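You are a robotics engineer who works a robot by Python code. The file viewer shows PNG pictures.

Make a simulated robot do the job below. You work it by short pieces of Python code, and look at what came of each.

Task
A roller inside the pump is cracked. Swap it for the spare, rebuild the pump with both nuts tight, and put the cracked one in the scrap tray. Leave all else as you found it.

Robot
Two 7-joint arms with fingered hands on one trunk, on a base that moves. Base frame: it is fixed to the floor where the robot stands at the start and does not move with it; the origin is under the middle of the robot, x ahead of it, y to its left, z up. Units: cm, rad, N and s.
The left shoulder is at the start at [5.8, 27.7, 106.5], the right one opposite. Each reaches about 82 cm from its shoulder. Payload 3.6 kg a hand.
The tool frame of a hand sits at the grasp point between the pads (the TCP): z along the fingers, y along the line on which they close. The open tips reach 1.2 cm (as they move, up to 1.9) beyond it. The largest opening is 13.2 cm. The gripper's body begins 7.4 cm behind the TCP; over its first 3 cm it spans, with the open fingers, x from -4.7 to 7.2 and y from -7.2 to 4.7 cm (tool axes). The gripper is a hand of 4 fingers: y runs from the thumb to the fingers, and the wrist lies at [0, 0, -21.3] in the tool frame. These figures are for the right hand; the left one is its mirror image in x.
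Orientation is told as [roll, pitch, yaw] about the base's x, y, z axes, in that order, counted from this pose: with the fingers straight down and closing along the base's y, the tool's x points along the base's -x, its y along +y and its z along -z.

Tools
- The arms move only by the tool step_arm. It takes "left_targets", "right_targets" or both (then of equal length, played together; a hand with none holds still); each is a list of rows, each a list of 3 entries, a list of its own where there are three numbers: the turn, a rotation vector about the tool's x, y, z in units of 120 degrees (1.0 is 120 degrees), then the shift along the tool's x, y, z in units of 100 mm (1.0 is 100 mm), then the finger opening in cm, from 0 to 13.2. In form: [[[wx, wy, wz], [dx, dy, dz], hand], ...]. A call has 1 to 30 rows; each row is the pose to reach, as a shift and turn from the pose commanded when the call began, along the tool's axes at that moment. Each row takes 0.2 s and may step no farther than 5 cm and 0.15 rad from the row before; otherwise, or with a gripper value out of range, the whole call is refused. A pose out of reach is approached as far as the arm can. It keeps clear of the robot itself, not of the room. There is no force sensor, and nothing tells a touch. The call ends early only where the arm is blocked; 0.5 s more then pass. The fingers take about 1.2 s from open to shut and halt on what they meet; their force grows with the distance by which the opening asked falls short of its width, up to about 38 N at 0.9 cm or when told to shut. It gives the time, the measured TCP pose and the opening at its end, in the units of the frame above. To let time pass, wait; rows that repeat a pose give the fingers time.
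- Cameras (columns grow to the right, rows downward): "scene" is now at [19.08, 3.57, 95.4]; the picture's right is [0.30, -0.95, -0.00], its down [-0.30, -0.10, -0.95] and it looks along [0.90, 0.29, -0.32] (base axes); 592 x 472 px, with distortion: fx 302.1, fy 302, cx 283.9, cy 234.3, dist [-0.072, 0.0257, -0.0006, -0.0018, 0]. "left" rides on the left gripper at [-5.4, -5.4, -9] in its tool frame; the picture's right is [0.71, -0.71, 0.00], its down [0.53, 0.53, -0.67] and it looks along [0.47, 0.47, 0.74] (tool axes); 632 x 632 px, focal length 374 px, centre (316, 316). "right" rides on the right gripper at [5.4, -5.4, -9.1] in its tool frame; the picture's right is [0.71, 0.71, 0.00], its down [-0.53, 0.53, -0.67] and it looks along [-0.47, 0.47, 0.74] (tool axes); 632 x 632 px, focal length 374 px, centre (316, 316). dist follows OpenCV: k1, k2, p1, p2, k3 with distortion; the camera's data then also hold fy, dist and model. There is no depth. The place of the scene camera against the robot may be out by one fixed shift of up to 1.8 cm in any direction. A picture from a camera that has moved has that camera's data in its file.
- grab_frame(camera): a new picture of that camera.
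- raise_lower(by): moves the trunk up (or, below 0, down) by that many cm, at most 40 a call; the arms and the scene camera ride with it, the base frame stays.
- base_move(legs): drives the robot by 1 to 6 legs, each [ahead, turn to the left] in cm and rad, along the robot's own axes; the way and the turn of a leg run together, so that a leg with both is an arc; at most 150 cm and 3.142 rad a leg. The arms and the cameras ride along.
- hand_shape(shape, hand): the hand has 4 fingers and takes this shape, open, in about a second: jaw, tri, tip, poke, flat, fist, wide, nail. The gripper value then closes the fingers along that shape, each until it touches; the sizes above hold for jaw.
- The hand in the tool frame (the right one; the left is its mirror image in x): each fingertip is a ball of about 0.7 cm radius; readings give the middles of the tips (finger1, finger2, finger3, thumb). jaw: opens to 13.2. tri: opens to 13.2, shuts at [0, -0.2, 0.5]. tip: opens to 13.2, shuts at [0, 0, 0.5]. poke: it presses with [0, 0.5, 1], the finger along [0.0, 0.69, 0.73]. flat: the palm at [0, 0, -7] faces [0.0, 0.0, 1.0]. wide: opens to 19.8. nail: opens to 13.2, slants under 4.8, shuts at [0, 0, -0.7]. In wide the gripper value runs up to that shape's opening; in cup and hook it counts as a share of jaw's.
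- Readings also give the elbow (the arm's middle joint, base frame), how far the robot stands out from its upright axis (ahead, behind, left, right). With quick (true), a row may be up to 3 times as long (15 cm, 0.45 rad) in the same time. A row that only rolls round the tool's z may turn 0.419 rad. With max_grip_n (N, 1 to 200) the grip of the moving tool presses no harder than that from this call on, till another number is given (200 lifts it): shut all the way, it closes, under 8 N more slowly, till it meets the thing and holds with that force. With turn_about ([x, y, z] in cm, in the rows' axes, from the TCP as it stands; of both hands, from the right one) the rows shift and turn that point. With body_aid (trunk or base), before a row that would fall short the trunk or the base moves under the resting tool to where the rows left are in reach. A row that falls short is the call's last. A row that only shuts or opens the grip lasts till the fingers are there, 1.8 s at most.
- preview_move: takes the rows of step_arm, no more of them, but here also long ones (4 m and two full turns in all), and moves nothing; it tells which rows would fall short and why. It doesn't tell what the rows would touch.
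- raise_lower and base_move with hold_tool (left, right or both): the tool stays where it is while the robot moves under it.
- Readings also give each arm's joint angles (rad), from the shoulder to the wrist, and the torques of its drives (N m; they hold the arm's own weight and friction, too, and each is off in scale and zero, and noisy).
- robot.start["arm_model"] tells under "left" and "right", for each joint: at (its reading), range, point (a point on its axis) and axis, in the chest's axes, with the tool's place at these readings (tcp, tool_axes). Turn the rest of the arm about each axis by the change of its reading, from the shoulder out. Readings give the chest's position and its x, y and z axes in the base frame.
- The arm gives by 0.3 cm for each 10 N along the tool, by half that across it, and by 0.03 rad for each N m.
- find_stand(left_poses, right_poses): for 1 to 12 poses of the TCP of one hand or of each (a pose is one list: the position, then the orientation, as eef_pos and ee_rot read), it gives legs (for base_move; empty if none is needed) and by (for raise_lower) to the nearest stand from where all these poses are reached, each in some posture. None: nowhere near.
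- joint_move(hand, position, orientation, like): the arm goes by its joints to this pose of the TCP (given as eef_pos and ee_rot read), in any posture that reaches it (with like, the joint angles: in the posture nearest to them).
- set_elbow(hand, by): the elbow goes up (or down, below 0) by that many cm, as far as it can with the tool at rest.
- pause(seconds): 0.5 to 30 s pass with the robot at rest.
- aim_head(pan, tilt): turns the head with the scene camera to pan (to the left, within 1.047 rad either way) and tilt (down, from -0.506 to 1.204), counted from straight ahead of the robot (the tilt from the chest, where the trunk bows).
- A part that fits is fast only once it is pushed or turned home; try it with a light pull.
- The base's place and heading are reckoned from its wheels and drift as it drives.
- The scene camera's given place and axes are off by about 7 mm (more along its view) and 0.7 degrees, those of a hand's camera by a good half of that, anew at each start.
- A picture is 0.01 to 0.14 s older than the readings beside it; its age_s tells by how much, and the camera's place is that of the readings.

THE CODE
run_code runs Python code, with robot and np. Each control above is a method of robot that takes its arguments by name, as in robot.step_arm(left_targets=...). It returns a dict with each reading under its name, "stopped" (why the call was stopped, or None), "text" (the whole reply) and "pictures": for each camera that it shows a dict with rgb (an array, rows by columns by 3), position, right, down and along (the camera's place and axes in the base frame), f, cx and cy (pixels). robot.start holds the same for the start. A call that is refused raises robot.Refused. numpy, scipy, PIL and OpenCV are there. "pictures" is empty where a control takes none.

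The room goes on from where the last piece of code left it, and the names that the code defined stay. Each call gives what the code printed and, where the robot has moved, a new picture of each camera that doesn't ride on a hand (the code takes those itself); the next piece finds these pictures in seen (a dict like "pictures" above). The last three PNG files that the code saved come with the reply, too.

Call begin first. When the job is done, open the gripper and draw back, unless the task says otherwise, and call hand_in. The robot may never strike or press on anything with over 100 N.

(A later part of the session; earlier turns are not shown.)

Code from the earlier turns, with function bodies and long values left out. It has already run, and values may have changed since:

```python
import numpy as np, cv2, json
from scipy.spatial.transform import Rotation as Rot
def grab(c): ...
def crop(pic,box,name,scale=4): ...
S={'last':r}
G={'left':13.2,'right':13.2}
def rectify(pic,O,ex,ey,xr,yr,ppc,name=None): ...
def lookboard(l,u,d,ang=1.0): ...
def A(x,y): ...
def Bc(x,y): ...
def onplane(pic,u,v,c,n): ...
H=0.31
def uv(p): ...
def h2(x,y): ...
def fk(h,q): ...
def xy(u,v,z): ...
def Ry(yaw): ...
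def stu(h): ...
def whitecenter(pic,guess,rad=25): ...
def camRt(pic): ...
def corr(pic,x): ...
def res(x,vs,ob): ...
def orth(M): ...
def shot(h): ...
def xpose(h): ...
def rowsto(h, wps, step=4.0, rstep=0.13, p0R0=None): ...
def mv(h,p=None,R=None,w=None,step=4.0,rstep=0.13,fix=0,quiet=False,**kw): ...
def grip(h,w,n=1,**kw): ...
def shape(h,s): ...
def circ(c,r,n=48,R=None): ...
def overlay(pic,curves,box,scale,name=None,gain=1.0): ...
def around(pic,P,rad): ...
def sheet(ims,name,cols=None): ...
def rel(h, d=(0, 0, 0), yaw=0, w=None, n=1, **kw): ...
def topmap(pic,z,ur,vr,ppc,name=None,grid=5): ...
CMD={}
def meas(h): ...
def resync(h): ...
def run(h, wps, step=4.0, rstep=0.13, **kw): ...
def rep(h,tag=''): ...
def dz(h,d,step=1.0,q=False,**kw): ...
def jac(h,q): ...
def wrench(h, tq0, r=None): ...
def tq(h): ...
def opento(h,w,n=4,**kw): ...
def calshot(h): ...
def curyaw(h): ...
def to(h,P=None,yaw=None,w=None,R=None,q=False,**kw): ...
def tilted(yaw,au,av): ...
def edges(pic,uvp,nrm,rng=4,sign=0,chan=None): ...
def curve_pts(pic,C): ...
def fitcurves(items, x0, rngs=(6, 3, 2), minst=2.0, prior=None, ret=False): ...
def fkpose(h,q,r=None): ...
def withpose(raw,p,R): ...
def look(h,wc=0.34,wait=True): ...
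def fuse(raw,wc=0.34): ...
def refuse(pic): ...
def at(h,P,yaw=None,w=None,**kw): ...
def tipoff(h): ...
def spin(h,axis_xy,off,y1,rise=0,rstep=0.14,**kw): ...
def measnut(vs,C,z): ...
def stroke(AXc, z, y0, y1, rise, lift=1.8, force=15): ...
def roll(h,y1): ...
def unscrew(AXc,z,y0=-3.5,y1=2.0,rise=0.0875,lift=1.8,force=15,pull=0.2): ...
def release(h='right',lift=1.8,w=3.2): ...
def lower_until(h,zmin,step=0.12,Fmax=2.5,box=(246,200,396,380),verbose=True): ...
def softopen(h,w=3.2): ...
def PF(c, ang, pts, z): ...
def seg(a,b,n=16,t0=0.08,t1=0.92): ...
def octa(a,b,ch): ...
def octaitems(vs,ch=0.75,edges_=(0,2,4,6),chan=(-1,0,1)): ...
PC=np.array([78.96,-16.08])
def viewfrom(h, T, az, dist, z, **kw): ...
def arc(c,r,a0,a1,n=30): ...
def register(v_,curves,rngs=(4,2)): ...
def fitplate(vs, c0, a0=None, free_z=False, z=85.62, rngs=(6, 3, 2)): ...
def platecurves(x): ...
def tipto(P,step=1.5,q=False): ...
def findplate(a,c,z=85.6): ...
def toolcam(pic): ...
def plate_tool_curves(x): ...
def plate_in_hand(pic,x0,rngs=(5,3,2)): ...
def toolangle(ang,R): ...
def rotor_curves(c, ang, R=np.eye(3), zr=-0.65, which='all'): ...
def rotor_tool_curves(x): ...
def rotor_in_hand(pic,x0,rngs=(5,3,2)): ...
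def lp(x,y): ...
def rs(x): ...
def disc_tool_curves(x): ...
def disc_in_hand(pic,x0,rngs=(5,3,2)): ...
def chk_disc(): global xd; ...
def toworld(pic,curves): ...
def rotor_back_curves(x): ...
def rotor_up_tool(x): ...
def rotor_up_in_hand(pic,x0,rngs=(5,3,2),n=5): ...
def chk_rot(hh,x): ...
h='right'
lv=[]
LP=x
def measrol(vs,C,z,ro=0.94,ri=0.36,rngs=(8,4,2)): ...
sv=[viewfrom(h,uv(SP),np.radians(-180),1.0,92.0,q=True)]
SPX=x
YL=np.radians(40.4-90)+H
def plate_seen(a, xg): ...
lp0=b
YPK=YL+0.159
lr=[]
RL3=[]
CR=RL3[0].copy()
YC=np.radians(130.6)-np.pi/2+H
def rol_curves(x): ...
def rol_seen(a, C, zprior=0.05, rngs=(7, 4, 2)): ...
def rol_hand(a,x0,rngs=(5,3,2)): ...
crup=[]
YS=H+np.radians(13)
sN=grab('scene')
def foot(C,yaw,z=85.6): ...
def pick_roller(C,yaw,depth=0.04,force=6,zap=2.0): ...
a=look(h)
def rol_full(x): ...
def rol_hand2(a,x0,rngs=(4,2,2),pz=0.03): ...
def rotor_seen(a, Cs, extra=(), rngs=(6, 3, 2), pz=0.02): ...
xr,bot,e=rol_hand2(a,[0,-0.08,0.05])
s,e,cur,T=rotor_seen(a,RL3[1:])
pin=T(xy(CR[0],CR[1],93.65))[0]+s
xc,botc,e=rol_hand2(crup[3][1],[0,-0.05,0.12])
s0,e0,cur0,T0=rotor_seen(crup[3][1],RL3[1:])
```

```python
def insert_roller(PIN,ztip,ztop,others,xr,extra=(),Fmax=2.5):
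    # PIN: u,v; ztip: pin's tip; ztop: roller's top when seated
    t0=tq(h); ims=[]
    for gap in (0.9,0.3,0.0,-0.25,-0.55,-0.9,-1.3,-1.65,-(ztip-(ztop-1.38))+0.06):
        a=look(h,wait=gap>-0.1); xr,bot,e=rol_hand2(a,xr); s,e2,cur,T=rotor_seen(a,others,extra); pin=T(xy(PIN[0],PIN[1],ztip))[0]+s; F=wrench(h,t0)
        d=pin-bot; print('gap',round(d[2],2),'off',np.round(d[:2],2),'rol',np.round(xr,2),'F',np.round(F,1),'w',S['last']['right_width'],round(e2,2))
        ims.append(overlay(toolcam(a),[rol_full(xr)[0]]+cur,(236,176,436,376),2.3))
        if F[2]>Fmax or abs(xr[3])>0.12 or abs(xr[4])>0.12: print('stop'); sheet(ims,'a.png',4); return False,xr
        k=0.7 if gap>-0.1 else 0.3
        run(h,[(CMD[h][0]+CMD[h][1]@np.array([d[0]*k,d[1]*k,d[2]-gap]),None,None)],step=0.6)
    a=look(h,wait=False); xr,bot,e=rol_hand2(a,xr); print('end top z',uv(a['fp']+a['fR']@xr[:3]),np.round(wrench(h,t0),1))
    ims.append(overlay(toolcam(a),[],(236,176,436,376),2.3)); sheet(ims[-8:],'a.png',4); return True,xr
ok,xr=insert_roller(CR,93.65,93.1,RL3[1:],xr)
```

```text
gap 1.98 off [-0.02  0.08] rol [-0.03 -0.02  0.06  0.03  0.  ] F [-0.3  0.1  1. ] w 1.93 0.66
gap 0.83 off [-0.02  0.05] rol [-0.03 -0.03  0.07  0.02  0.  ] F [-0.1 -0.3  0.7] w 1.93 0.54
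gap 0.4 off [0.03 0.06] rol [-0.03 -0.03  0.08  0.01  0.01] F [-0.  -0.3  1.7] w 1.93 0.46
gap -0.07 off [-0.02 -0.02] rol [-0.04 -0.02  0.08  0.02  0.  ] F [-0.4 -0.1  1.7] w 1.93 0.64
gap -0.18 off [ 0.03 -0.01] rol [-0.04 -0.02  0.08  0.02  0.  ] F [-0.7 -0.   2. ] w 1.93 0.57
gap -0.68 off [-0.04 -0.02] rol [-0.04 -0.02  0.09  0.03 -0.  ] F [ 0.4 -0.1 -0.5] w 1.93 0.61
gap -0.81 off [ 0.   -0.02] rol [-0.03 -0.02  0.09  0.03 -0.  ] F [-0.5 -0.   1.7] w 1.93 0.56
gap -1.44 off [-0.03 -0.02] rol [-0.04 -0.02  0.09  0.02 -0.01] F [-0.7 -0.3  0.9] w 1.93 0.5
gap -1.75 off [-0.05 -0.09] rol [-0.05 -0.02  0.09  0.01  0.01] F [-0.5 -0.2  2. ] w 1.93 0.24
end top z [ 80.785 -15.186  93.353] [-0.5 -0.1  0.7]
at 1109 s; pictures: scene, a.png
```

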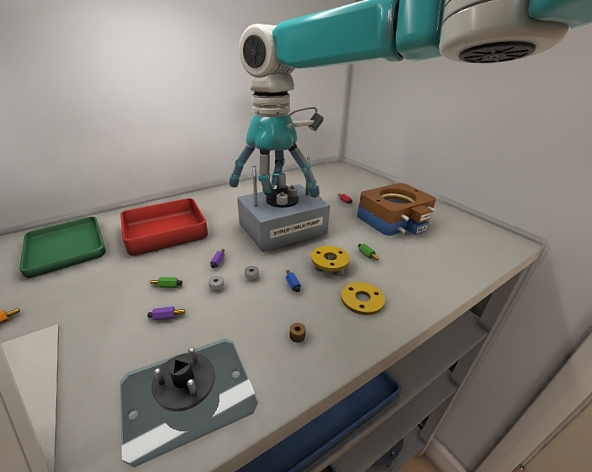

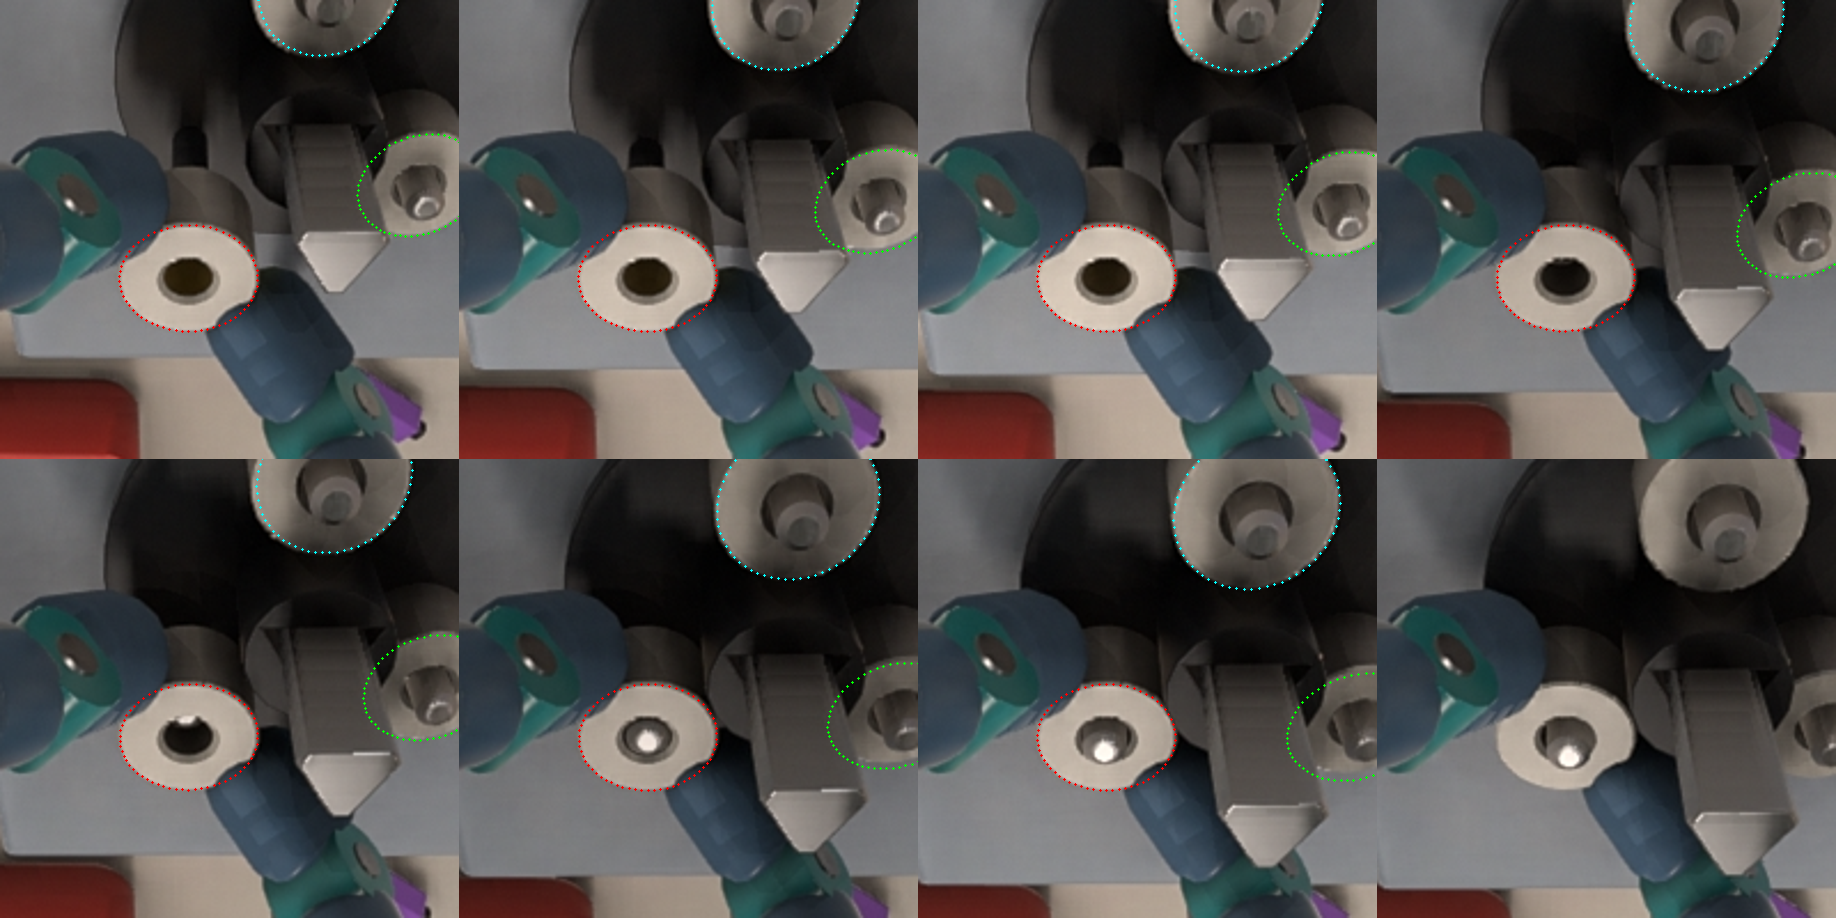

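```python
dz(h,-0.1,q=True)
run(h,[(None,None,w) for w in (1.6,2.0,2.4,2.8,3.0,3.0)]); c=look(h)
dz(h,3.5,step=1,q=True); d=look(h)
dz(h,5.0,step=1.7,q=True)
shape(h,'jaw'); G[h]=13.2; opento(h,7.6,6)
at(h,[PC[0]-1,PC[1],101],YL,q=True); f=look(h)
for r in RL3:
    x,e,k=fitcurves([(v_,lambda x:circ(x[:3],0.94),0,None) for v_ in (c,d,f)],xy(*r),rngs=(4,2)); print(uv(x),round(e,2))
sN=grab('scene')
sheet([overlay(d,[],around(d,xy(*PC,93),100),3.2),overlay(f,[],around(f,xy(*PC,93),80),4),overlay(sN,[],around(sN,xy(*PC,93),32),10)],'a.png')
```

```text
width 7.59 tips [[4.52, 0.0, 0.4], [-0.05, 4.51, 0.5], [-4.38, 0.13, 0.51], [-0.02, -4.48, 0.55]]
[ 80.794 -15.203  93.106] 0.3
[ 77.212 -14.971  93.132] 0.25
[ 78.713 -18.159  93.124] 0.37
at 1121 s; pictures: scene, a.png
```

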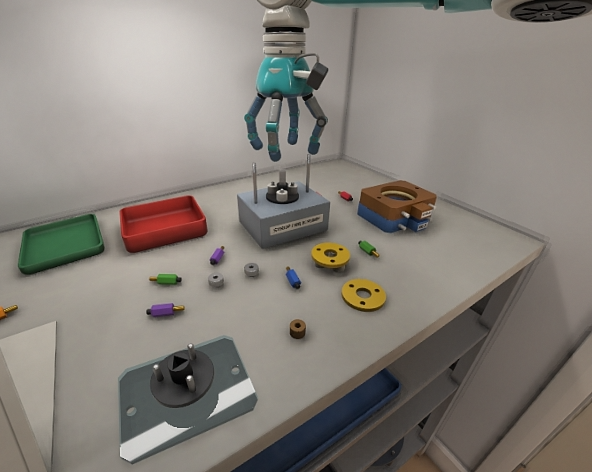

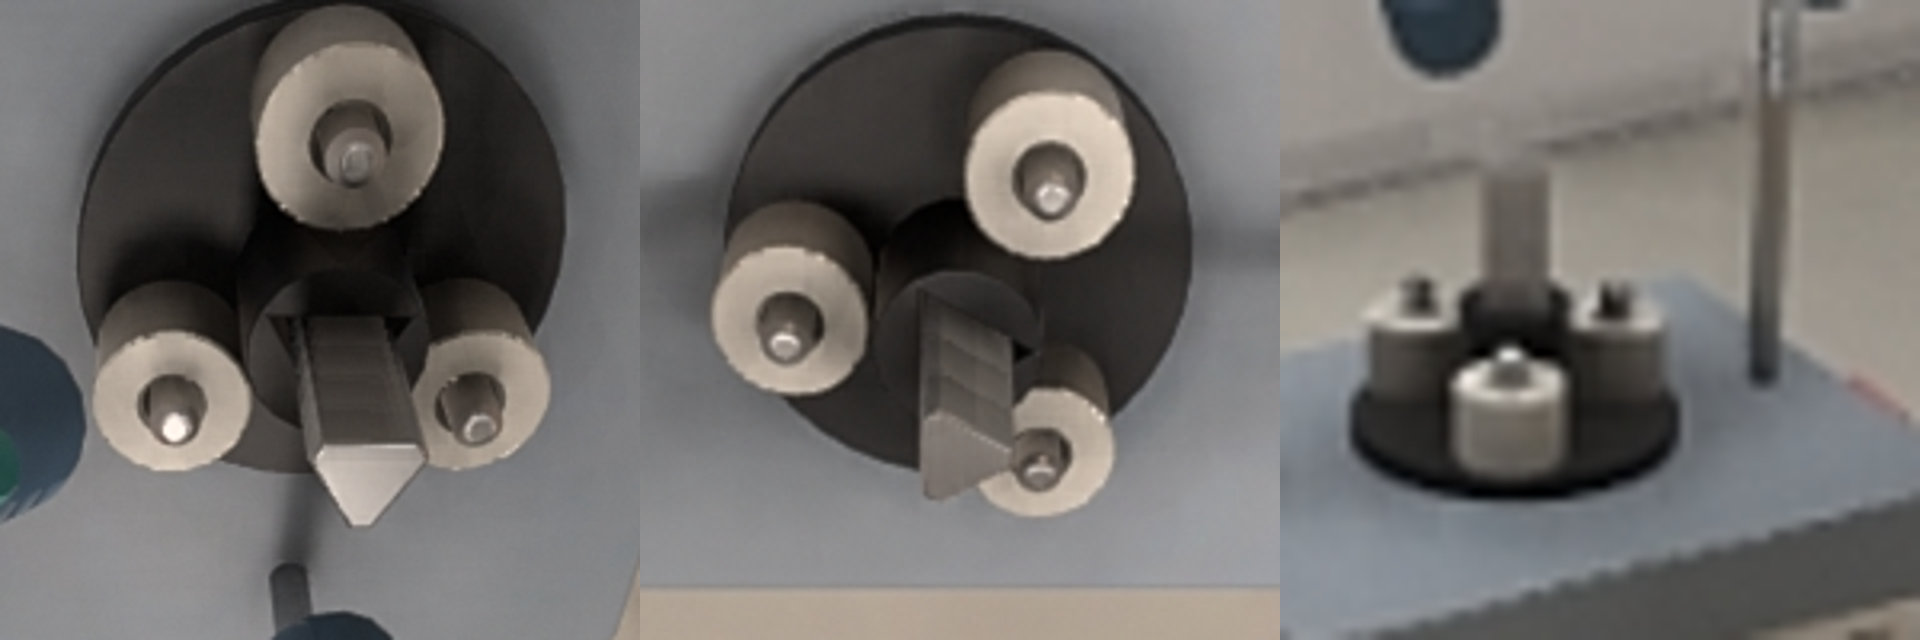

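```python
RL3=[np.array([80.78,-15.22,93.11]),np.array([77.214,-14.97,93.12]),np.array([78.715,-18.17,93.11])]
YP2=YPK-0.07
at(h,[65.3,-16.6,101],YP2,q=True)
at(h,[65.3,-16.6,90],YP2,step=3,q=True); a=look(h)
xg,e,k=findplate(a,(65.3,-16.6),87.02); print(xg,e)
(x,e),x0=plate_seen(a,xg); print(x,e)
run(h,[(CMD[h][0]+CMD[h][1]@np.array([x[0],x[1]+0.04,x[2]-1.0]),None,None)],step=1)
a=look(h); (x,e),x0=plate_seen(a,xg); print(x,e)
overlay(toolcam(a),plate_tool_curves(x),(116,116,516,516),2.2,'a.png')
```

```text
[ 65.253 -16.418  87.02    0.49 ] 0.18483081603513712
[ 0.189 -0.012  2.912  1.873  0.001  0.007] 0.18080419152945695
[0.06  0.018 1.008 1.873 0.001 0.006] 0.1903959057857739
at 1126 s; pictures: scene, a.png
```

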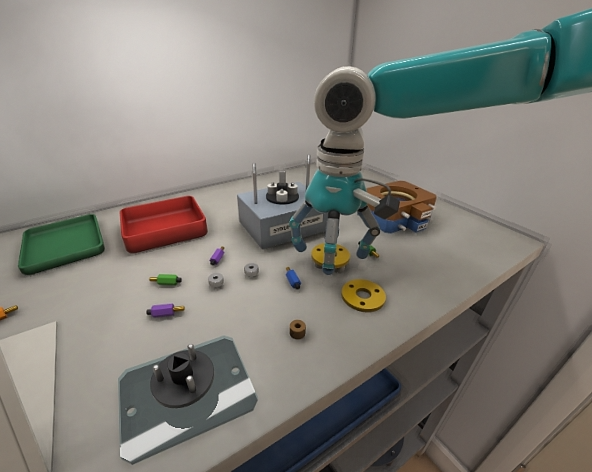

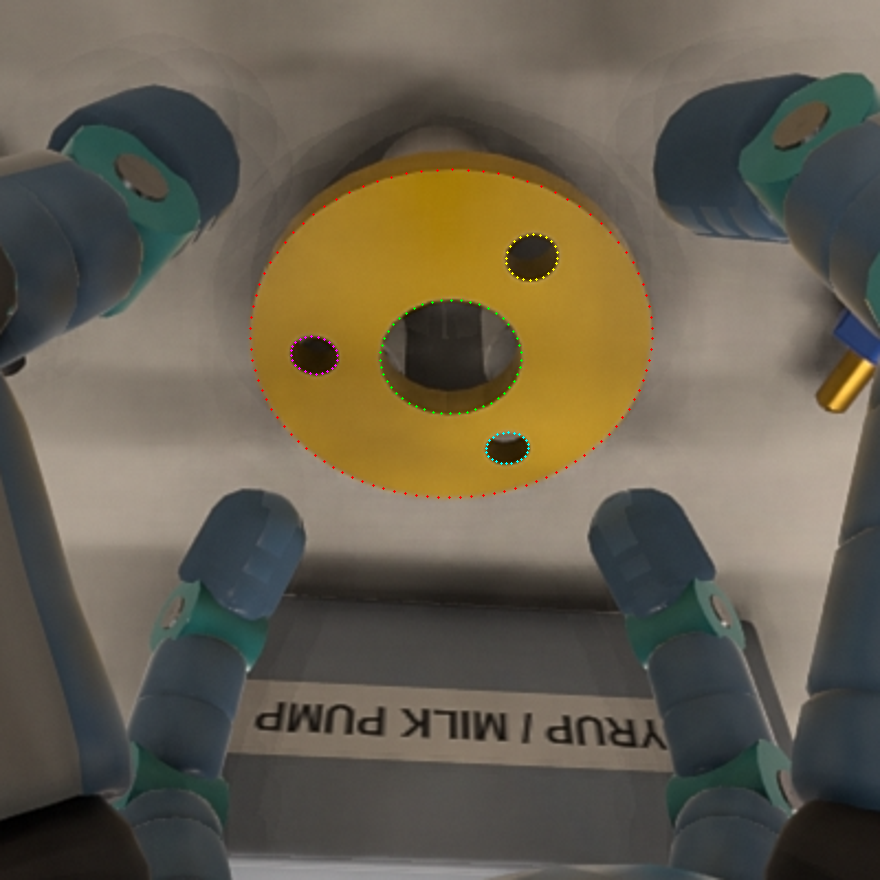

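```python
run(h,[(CMD[h][0]+CMD[h][1]@np.array([0.05,0.05,x[2]-0.04]),None,None)],step=0.5)
a=look(h); x,e=plate_in_hand(a,[0,-0.03,0.04,1.873,0,0]); print(x,e); t0=tq(h)
run(h,[(None,None,w) for w in (7.0,6.6,6.2,5.8,5.4,5.0,4.0,0,0)],max_grip_n=7)
b=look(h); x,e=plate_in_hand(b,x); print(x,e,S['last']['right_width'],S['last']['right_fingertips'],np.round(wrench(h,t0),1))
ims=[overlay(a,[],(166,130,466,430),2),overlay(b,[],(166,130,466,430),2)]
for d in (0.3,0.6,1.2):
    dz(h,d,q=True); b=look(h,wc=0,wait=False); x,e=plate_in_hand(b,x); F=wrench(h,t0)
    print(round(CMD[h][0][2],2),x,round(e,2),np.round(F,1),S['last']['right_width'])
    if x[2]>0.3: break
ims.append(overlay(b,[],(166,130,466,430),2)); sheet(ims,'a.png')
sN=grab('scene'); crop(sN,(290,215,380,295),'b.png',8)
```

```text
[ 0.063 -0.071  0.005  1.874  0.     0.005] 0.21044080851222036
[-0.031 -0.089 -0.021  1.869 -0.007  0.004] 0.24013293882283093 5.56 [[3.46, -0.01, 0.48], [-0.06, 3.27, 0.42], [-3.46, -0.01, 0.53], [-0.02, -3.5, 0.48]] [-0.3 -0.3 -0.3]
87.36 [-0.032 -0.088 -0.019  1.869 -0.008  0.004] 0.24 [-0.6 -0.2  0.4] 5.56
87.96 [-0.034 -0.085 -0.013  1.868 -0.009  0.004] 0.26 [ 0.   0.1 -0.4] 5.56
89.16 [-0.044 -0.075  0.004  1.869 -0.013 -0.002] 0.28 [ 0.3 -0.1 -1. ] 5.56
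at 1133 s; pictures: scene, a.png, b.png
```

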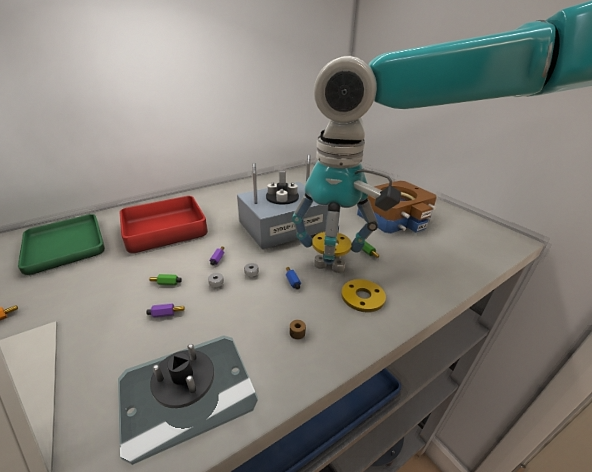

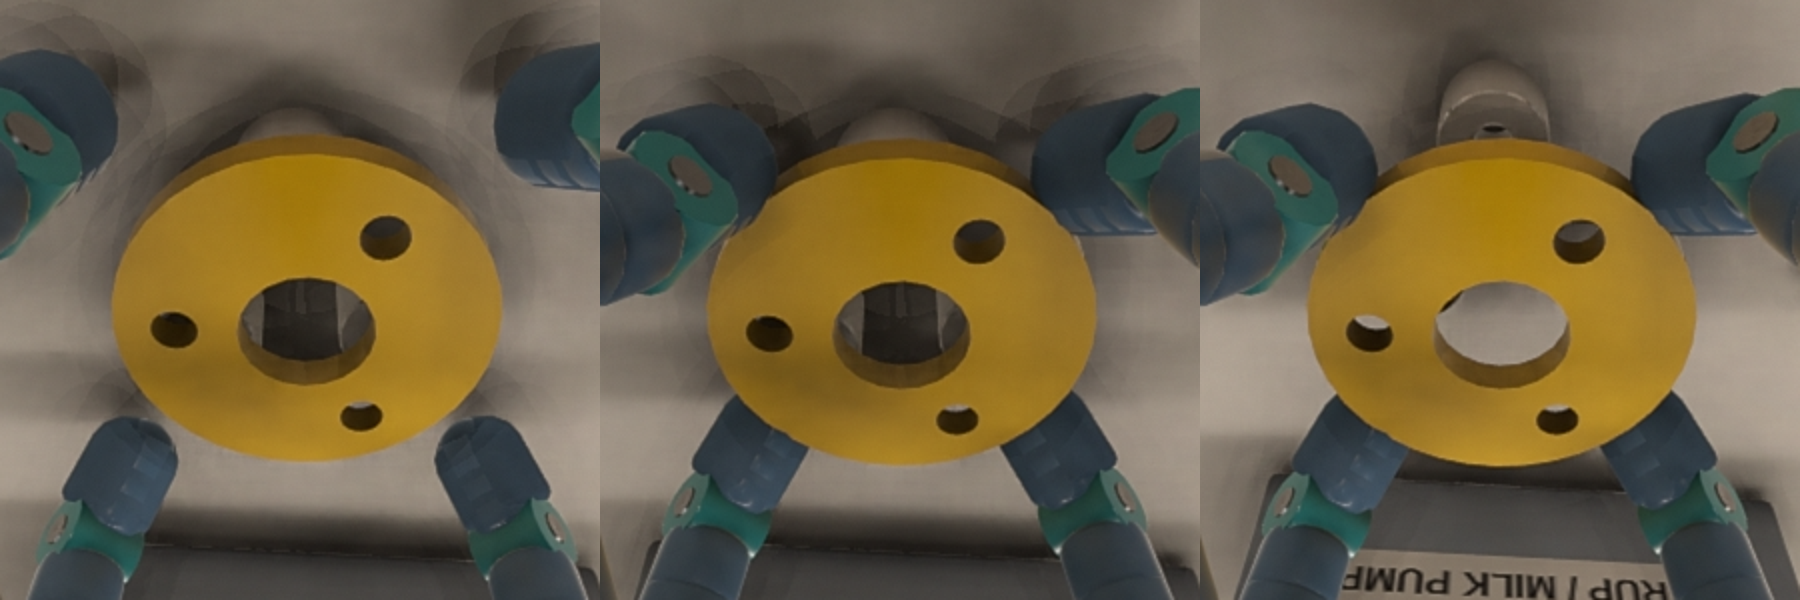

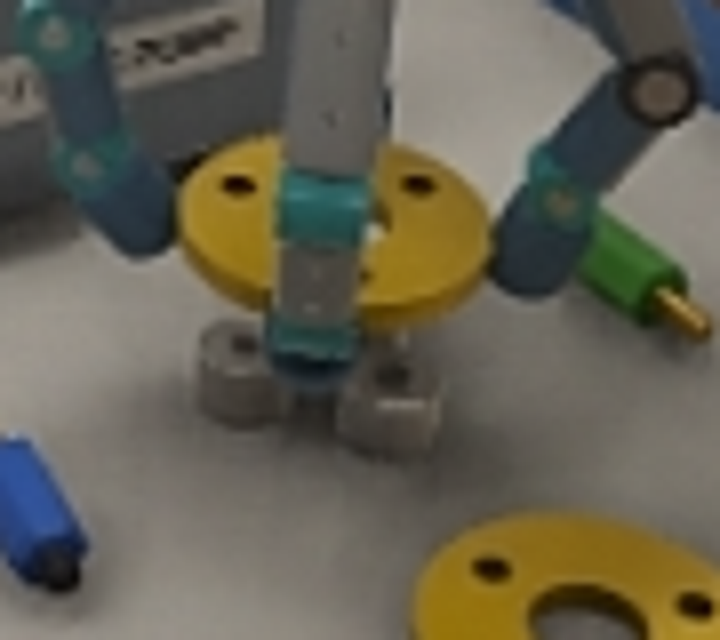

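```python
dz(h,11.5,step=3,q=True)
YL2=YL+0.035
at(h,[LP[0],LP[1],100.6],YL2,step=3,q=True)
at(h,[LP[0],LP[1],97.5],YL2,step=1.5,q=True)
pa=look(h); xp,e=plate_in_hand(pa,x); print(xp,e,S['last']['right_width'])
# model: g=[z disc top, r disc, z shaft top, apothem, z hub top, r hub]; pose y=[u,v,dz,angle]
def rotor_model(y,g,parts='drsh',zoff=0):
    c=lambda z:xy(y[0],y[1],z+y[2]); out=[]
    if 'd' in parts: out.append(circ(c(g[0]+zoff),g[1],120))
    if 'r' in parts: out+=[circ(c(93.11+zoff)+xy(2.05*np.cos(y[3]+k*2*np.pi/3),2.05*np.sin(y[3]+k*2*np.pi/3),0),0.94,48) for k in range(3)]
    if 's' in parts:
        V=[c(g[2])+xy(2*g[3]*np.cos(y[3]+np.pi/3+k*2*np.pi/3),2*g[3]*np.sin(y[3]+np.pi/3+k*2*np.pi/3),0) for k in range(3)]
        out+=[seg(V[k],V[(k+1)%3],10,0.2,0.8) for k in range(3)]
    if 'h' in parts: out.append(circ(c(g[4]+zoff),g[5],48))
    return out
vs=lr+[f]; g0=[91.72,2.97,96.2,0.40,93.72,1.0]
ys=[]
for v_ in vs:
    y,e,k=fitcurves([(v_,lambda y,i=i:rotor_model(y,g0,'r')[i],0,None) for i in range(3)],[78.9,-16.12,0,0.443],rngs=(4,2,2),prior=[1,1,.03,1]); ys.append(y); print(y,round(e,2))
g,e,k=fitcurves([(v_,lambda g,i=i,y=y:rotor_model(y,g,'dsh')[i],0,None) for v_,y in zip(vs,ys) for i in range(5)],g0,rngs=(4,2,1.5),minst=1.2); print(g,e); GM=g
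sheet([overlay(v_,rotor_model(y,g),around(v_,xy(*PC,93.2),85),3.6) for v_,y in zip(vs,ys)][1:],'a.png')
```

```text
[-0.05  -0.07   0.001  1.869 -0.012 -0.001] 0.26951574997285827 5.58
[ 78.921 -16.107   0.047   0.445] 0.21
[ 78.934 -16.117  -0.      0.442] 0.23
[ 78.873 -16.149   0.002   0.443] 0.27
[ 78.902 -16.113  -0.      0.445] 0.27
[91.483  3.016 96.164  0.373 93.8    1.   ] 0.3169593143232484
at 1137 s; pictures: scene, a.png
```

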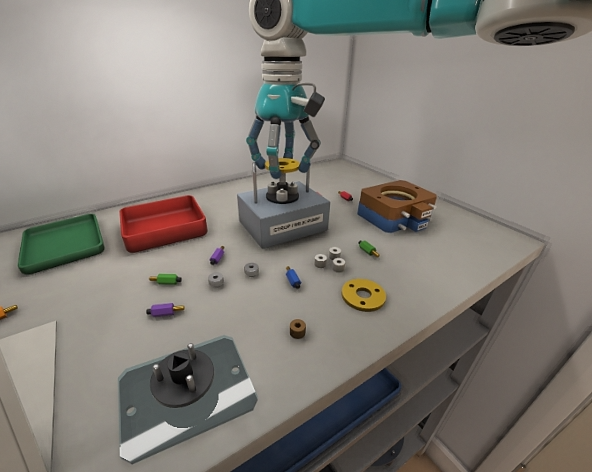

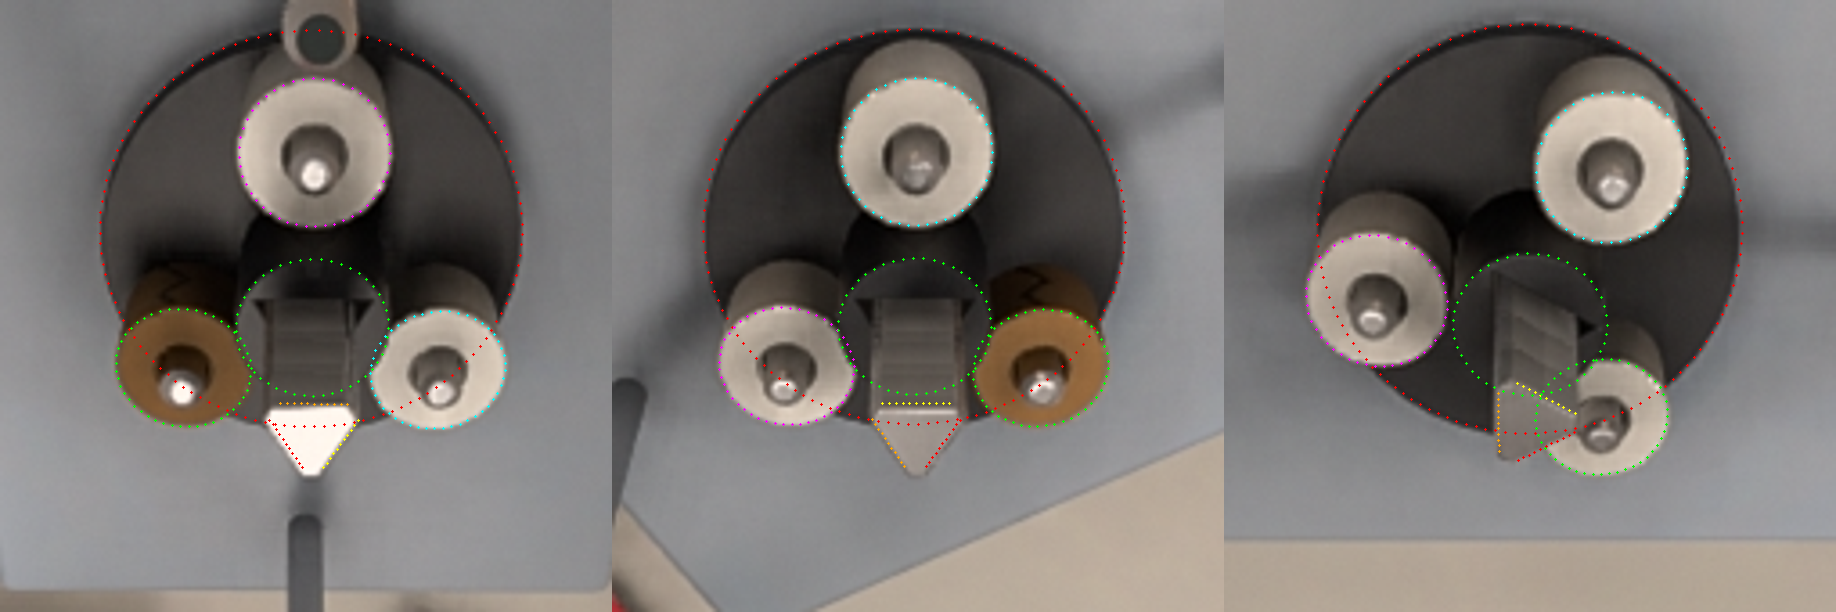

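```python
g0=[91.25,3.0,96.32,0.39,93.8,1.0]
g,e,k=fitcurves([(v_,lambda g,i=i,y=y:rotor_model(y,g,'s')[i],0,None) for v_,y in zip(vs[:3],ys[:3]) for i in range(3)],g0,rngs=(2,1.5,1.5),minst=3,prior=[1e-3,1e-3,1,1,1e-3,1e-3]); print(g,e); GM=g
RY=np.mean(ys,0); RY[2]=0; print(RY)
def near_arc(a,c,r,half=50,n=40):
    d=np.array(a['position'])-c; t0=np.arctan2(d[1],d[0]); t=t0+np.radians(np.linspace(-half,half,n))
    return c+np.stack([r*np.cos(t),r*np.sin(t),0*t],1)
def lower_seen(a,use='sdr',rngs=(4,2,1.5),pz=0.02):
    def cur(y):
        o=[]
        if 's' in use: o+=rotor_model(y,GM,'s')
        if 'd' in use: o.append(near_arc(a,xy(y[0],y[1],GM[0]+y[2]),GM[1]))
        if 'r' in use:
            c=xy(y[0]+2.05*np.cos(y[3]+2*np.pi/3),y[1]+2.05*np.sin(y[3]+2*np.pi/3),91.73+y[2]); o.append(near_arc(a,c,0.94,60,16))
        return o
    n=len(cur(RY)); y,e,k=fitcurves([(a,lambda y,i=i:cur(y)[i],0,None) for i in range(n)],RY,rngs=rngs,prior=[1,1,pz*3,0.003],minst=1.5)
    return y,e,cur(y),a['fR'].T@(xy(y[0],y[1],93.72+y[2])-a['fp'])
ims=[]
for v_ in (lp0,pa,f):
    for use in ('s','d','sd'):
        y,e,cur,ct=lower_seen(v_,use); print(use,y,round(e,2),ct)
    ims.append(overlay(v_,cur,(196,130,436,390),2.6))
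sheet(ims,'a.png')
```

```text
[91.25   3.    96.218  0.354 93.8    1.   ] 0.3156943072539915
[ 78.908 -16.122   0.      0.444]
s [ 78.171 -16.104   0.685   0.444] 0.06 [ 0.493 -0.508 -0.625]
d [ 78.929 -16.172   0.003   0.444] 0.14 [-0.05   0.025  0.057]
sd [ 78.953 -16.193  -0.066   0.444] 0.21 [-0.082  0.029  0.126]
s [ 78.917 -16.188   0.      0.444] 0.06 [ 0.018 -0.096  3.705]
d [ 78.933 -16.17   -0.002   0.444] 0.07 [ 0.021 -0.072  3.707]
sd [ 78.939 -16.18   -0.03    0.443] 0.14 [ 0.009 -0.074  3.735]
s [ 78.914 -16.179   0.      0.444] 0.11 [-0.657  0.55   7.196]
d [ 78.937 -16.133  -0.      0.444] 0.08 [-0.637  0.597  7.197]
sd [ 78.972 -16.135  -0.136   0.444] 0.13 [-0.661  0.622  7.332]
at 1137 s; pictures: a.png
```

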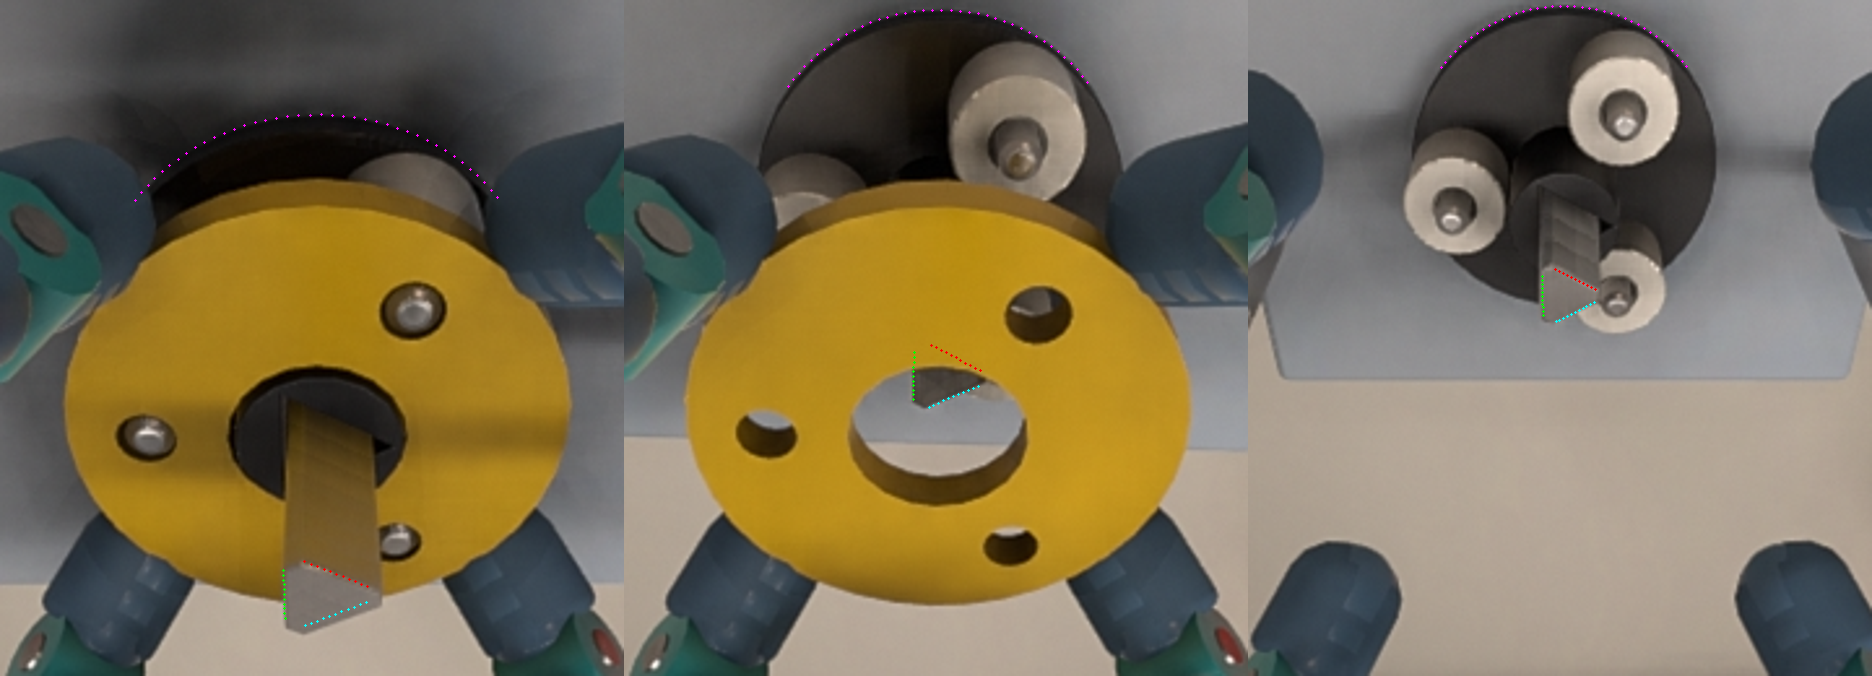

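```python
ims=[]; t0=tq(h)
def plate_step(gap,k=0.7):
    global xp
    a=look(h); xp,e=plate_in_hand(a,xp); y,e2,cur,ct=lower_seen(a,'sd',pz=0.01); y2,_,_,ct2=lower_seen(a,'d',pz=0.01)
    ct=(ct+ct2)/2; d=ct-xp[:3]; da=(toolangle(RY[3],a['fR'])-xp[3]+np.pi/3)%(2*np.pi/3)-np.pi/3
    print('above seat',round(d[2],2),'off',np.round(d[:2],3),'dang',round(da,3),'plate',xp,'F',np.round(wrench(h,t0),1),'w',S['last']['right_width'])
    ims.append(overlay(a,cur,(196,150,436,390),2.6))
    if gap is not None:
        R=Rot.from_rotvec([0,0,-da*k if abs(da)>0.004 else 0]).as_matrix()@CMD[h][1]
        run(h,[(CMD[h][0]+CMD[h][1]@np.array([d[0]*k,d[1]*k,d[2]-gap]),R,None)],step=0.6)
    return d
for gap in (2.5,1.5,1.05,0.9,None): d=plate_step(gap)
sheet(ims[-3:],'a.png')
```

```text
above seat 3.72 off [0.067 0.004] dang 0.001 plate [-0.05  -0.07   0.002  1.869 -0.012 -0.001] F [-0.1 -0.2  0.6] w 5.58
above seat 2.57 off [-0.075  0.062] dang 0.001 plate [-0.05  -0.058 -0.032  1.869  0.005  0.002] F [0.  0.1 0.3] w 5.74
above seat 1.48 off [-0.005  0.022] dang 0.0 plate [-0.049 -0.058 -0.036  1.869  0.006  0.002] F [-0.2 -0.3  0.7] w 5.74
above seat 1.02 off [-0.03  -0.029] dang 0.001 plate [-0.049 -0.059 -0.038  1.868  0.006  0.003] F [-0.1 -0.3  0.9] w 5.74
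above seat 0.9 off [0.062 0.005] dang 0.001 plate [-0.048 -0.059 -0.038  1.868  0.006  0.003] F [-0.1 -0.5  1. ] w 5.74
at 1142 s; pictures: scene, a.png
```

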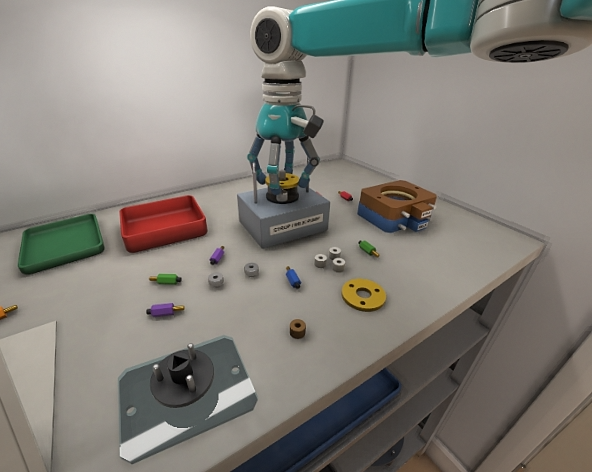

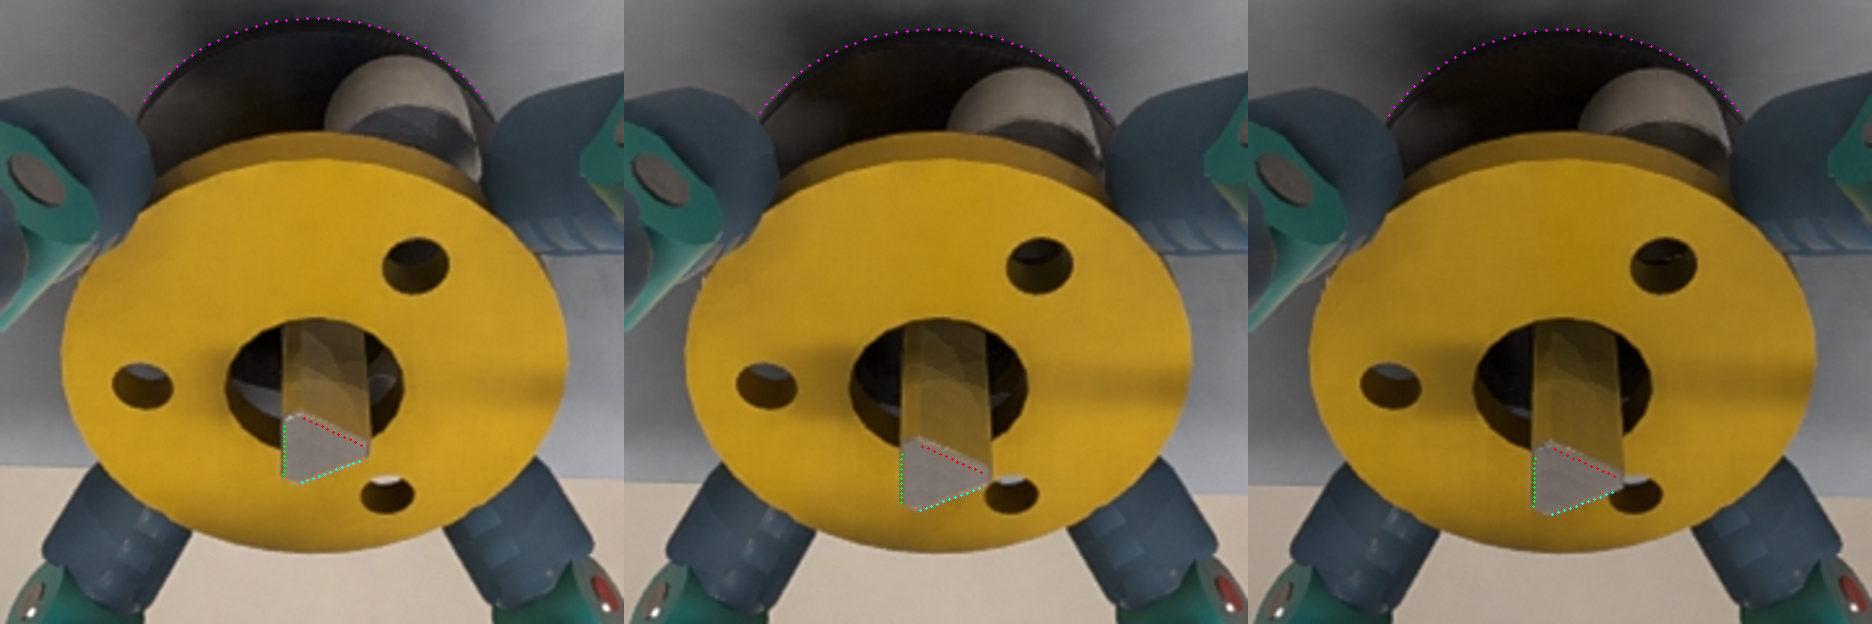

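```python
z0p=xp[2]
for gap in (0.72,0.55,0.38,0.2,0.05,None):
    d=plate_step(gap,k=0.4)
    if xp[2]<z0p-0.1: print('riding up'); break
sheet(ims[-3:],'a.png')
```

```text
above seat 0.88 off [0.058 0.01 ] dang 0.001 plate [-0.047 -0.072 -0.027  1.868 -0.001  0.003] F [-0.2 -0.3  1. ] w 5.68
above seat 0.68 off [-0.07   0.014] dang 0.003 plate [-0.046 -0.074 -0.025  1.867 -0.003  0.003] F [-0.3 -0.1  0.1] w 5.67
above seat 0.58 off [-0.01  -0.036] dang 0.002 plate [-0.047 -0.074 -0.025  1.867 -0.003  0.003] F [-0.2 -0.3  1.1] w 5.67
above seat 0.33 off [-0.021  0.006] dang 0.001 plate [-0.045 -0.067 -0.02   1.868 -0.     0.003] F [-0.  -0.7  0.1] w 5.65
above seat 0.28 off [0.035 0.024] dang 0.003 plate [-0.045 -0.067 -0.02   1.866  0.001  0.003] F [-0.2 -0.6  0.8] w 5.65
above seat 0.06 off [-0.01  -0.019] dang 0.003 plate [-0.043 -0.067 -0.022  1.866  0.002  0.003] F [-0.  -0.4  0.6] w 5.64
at 1148 s; pictures: scene, a.png
```

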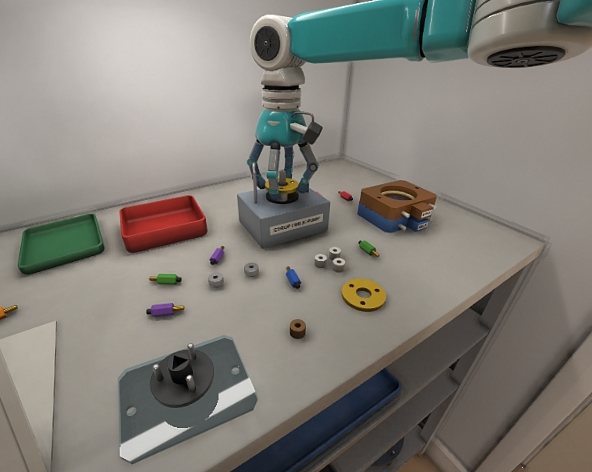

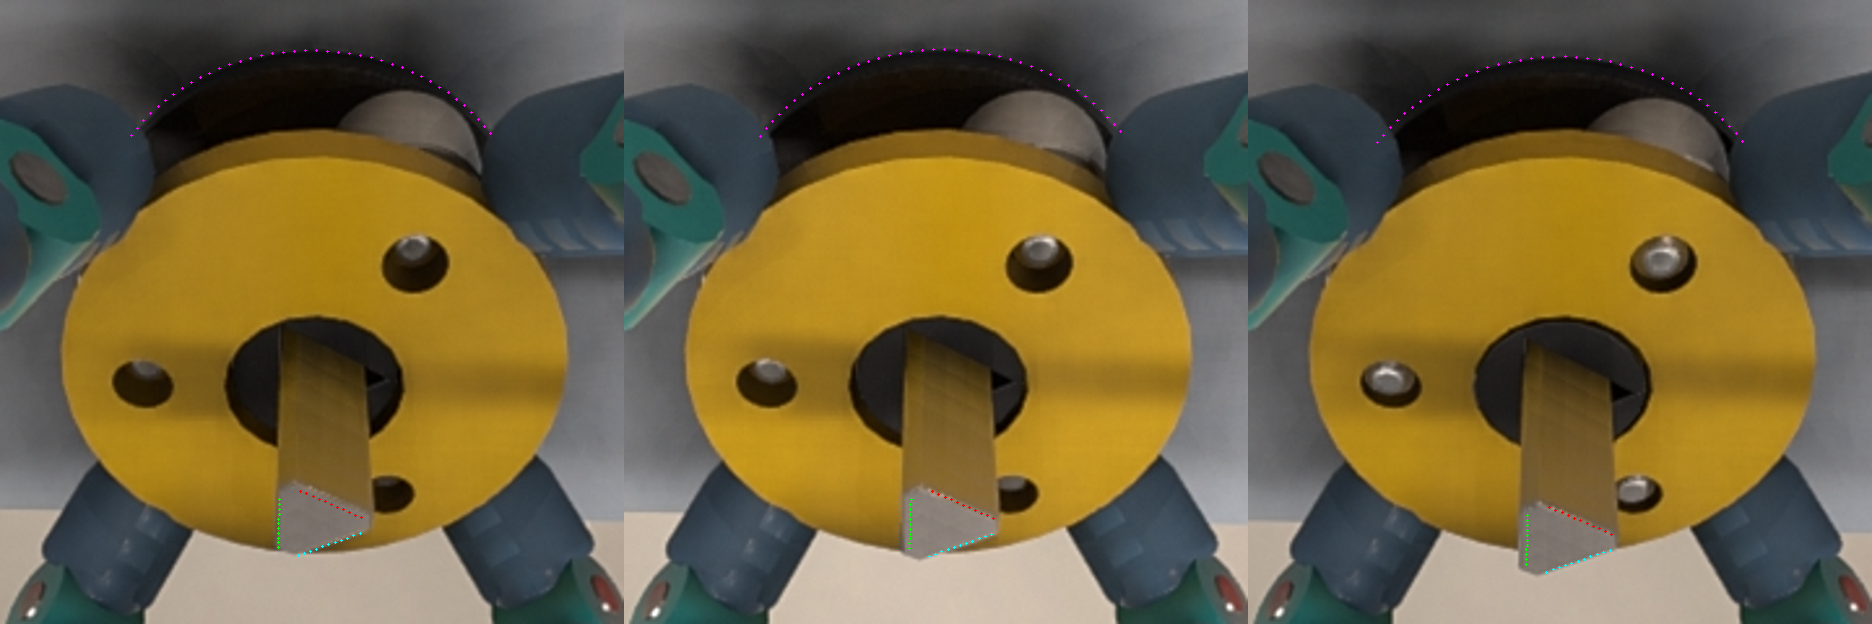

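```python
dz(h,-0.06,q=True)
run(h,[(None,None,w) for w in (5.2,5.5,5.8,6.1,6.4,6.8,7.2,7.6,7.6)])
c=look(h); x2,e=plate_in_hand(c,xp); print(x2,e,uv(c['fp']+c['fR']@x2[:3]))
dz(h,3,step=1,q=True); dz(h,4.3,step=2,q=True); opento(h,9.0)
v2=viewfrom(h,PC,np.pi*0.81,1.5,101.0,q=True)
sheet([overlay(c,[],(196,150,436,390),2.66)]+[overlay(v_,[],around(v_,xy(*PC,93.3),80),4) for v_ in (v2,lv[0])],'a.png')
```

```text
[-0.03  -0.02  -0.104  1.865  0.008  0.004] 0.20094150326014784 [ 79.018 -16.099  93.771]
width 8.9 tips [[5.19, -0.02, 0.47], [-0.02, 5.11, 0.47], [-5.08, -0.02, 0.45], [0.02, -5.12, 0.48]]
at 1157 s; pictures: scene, a.png
```

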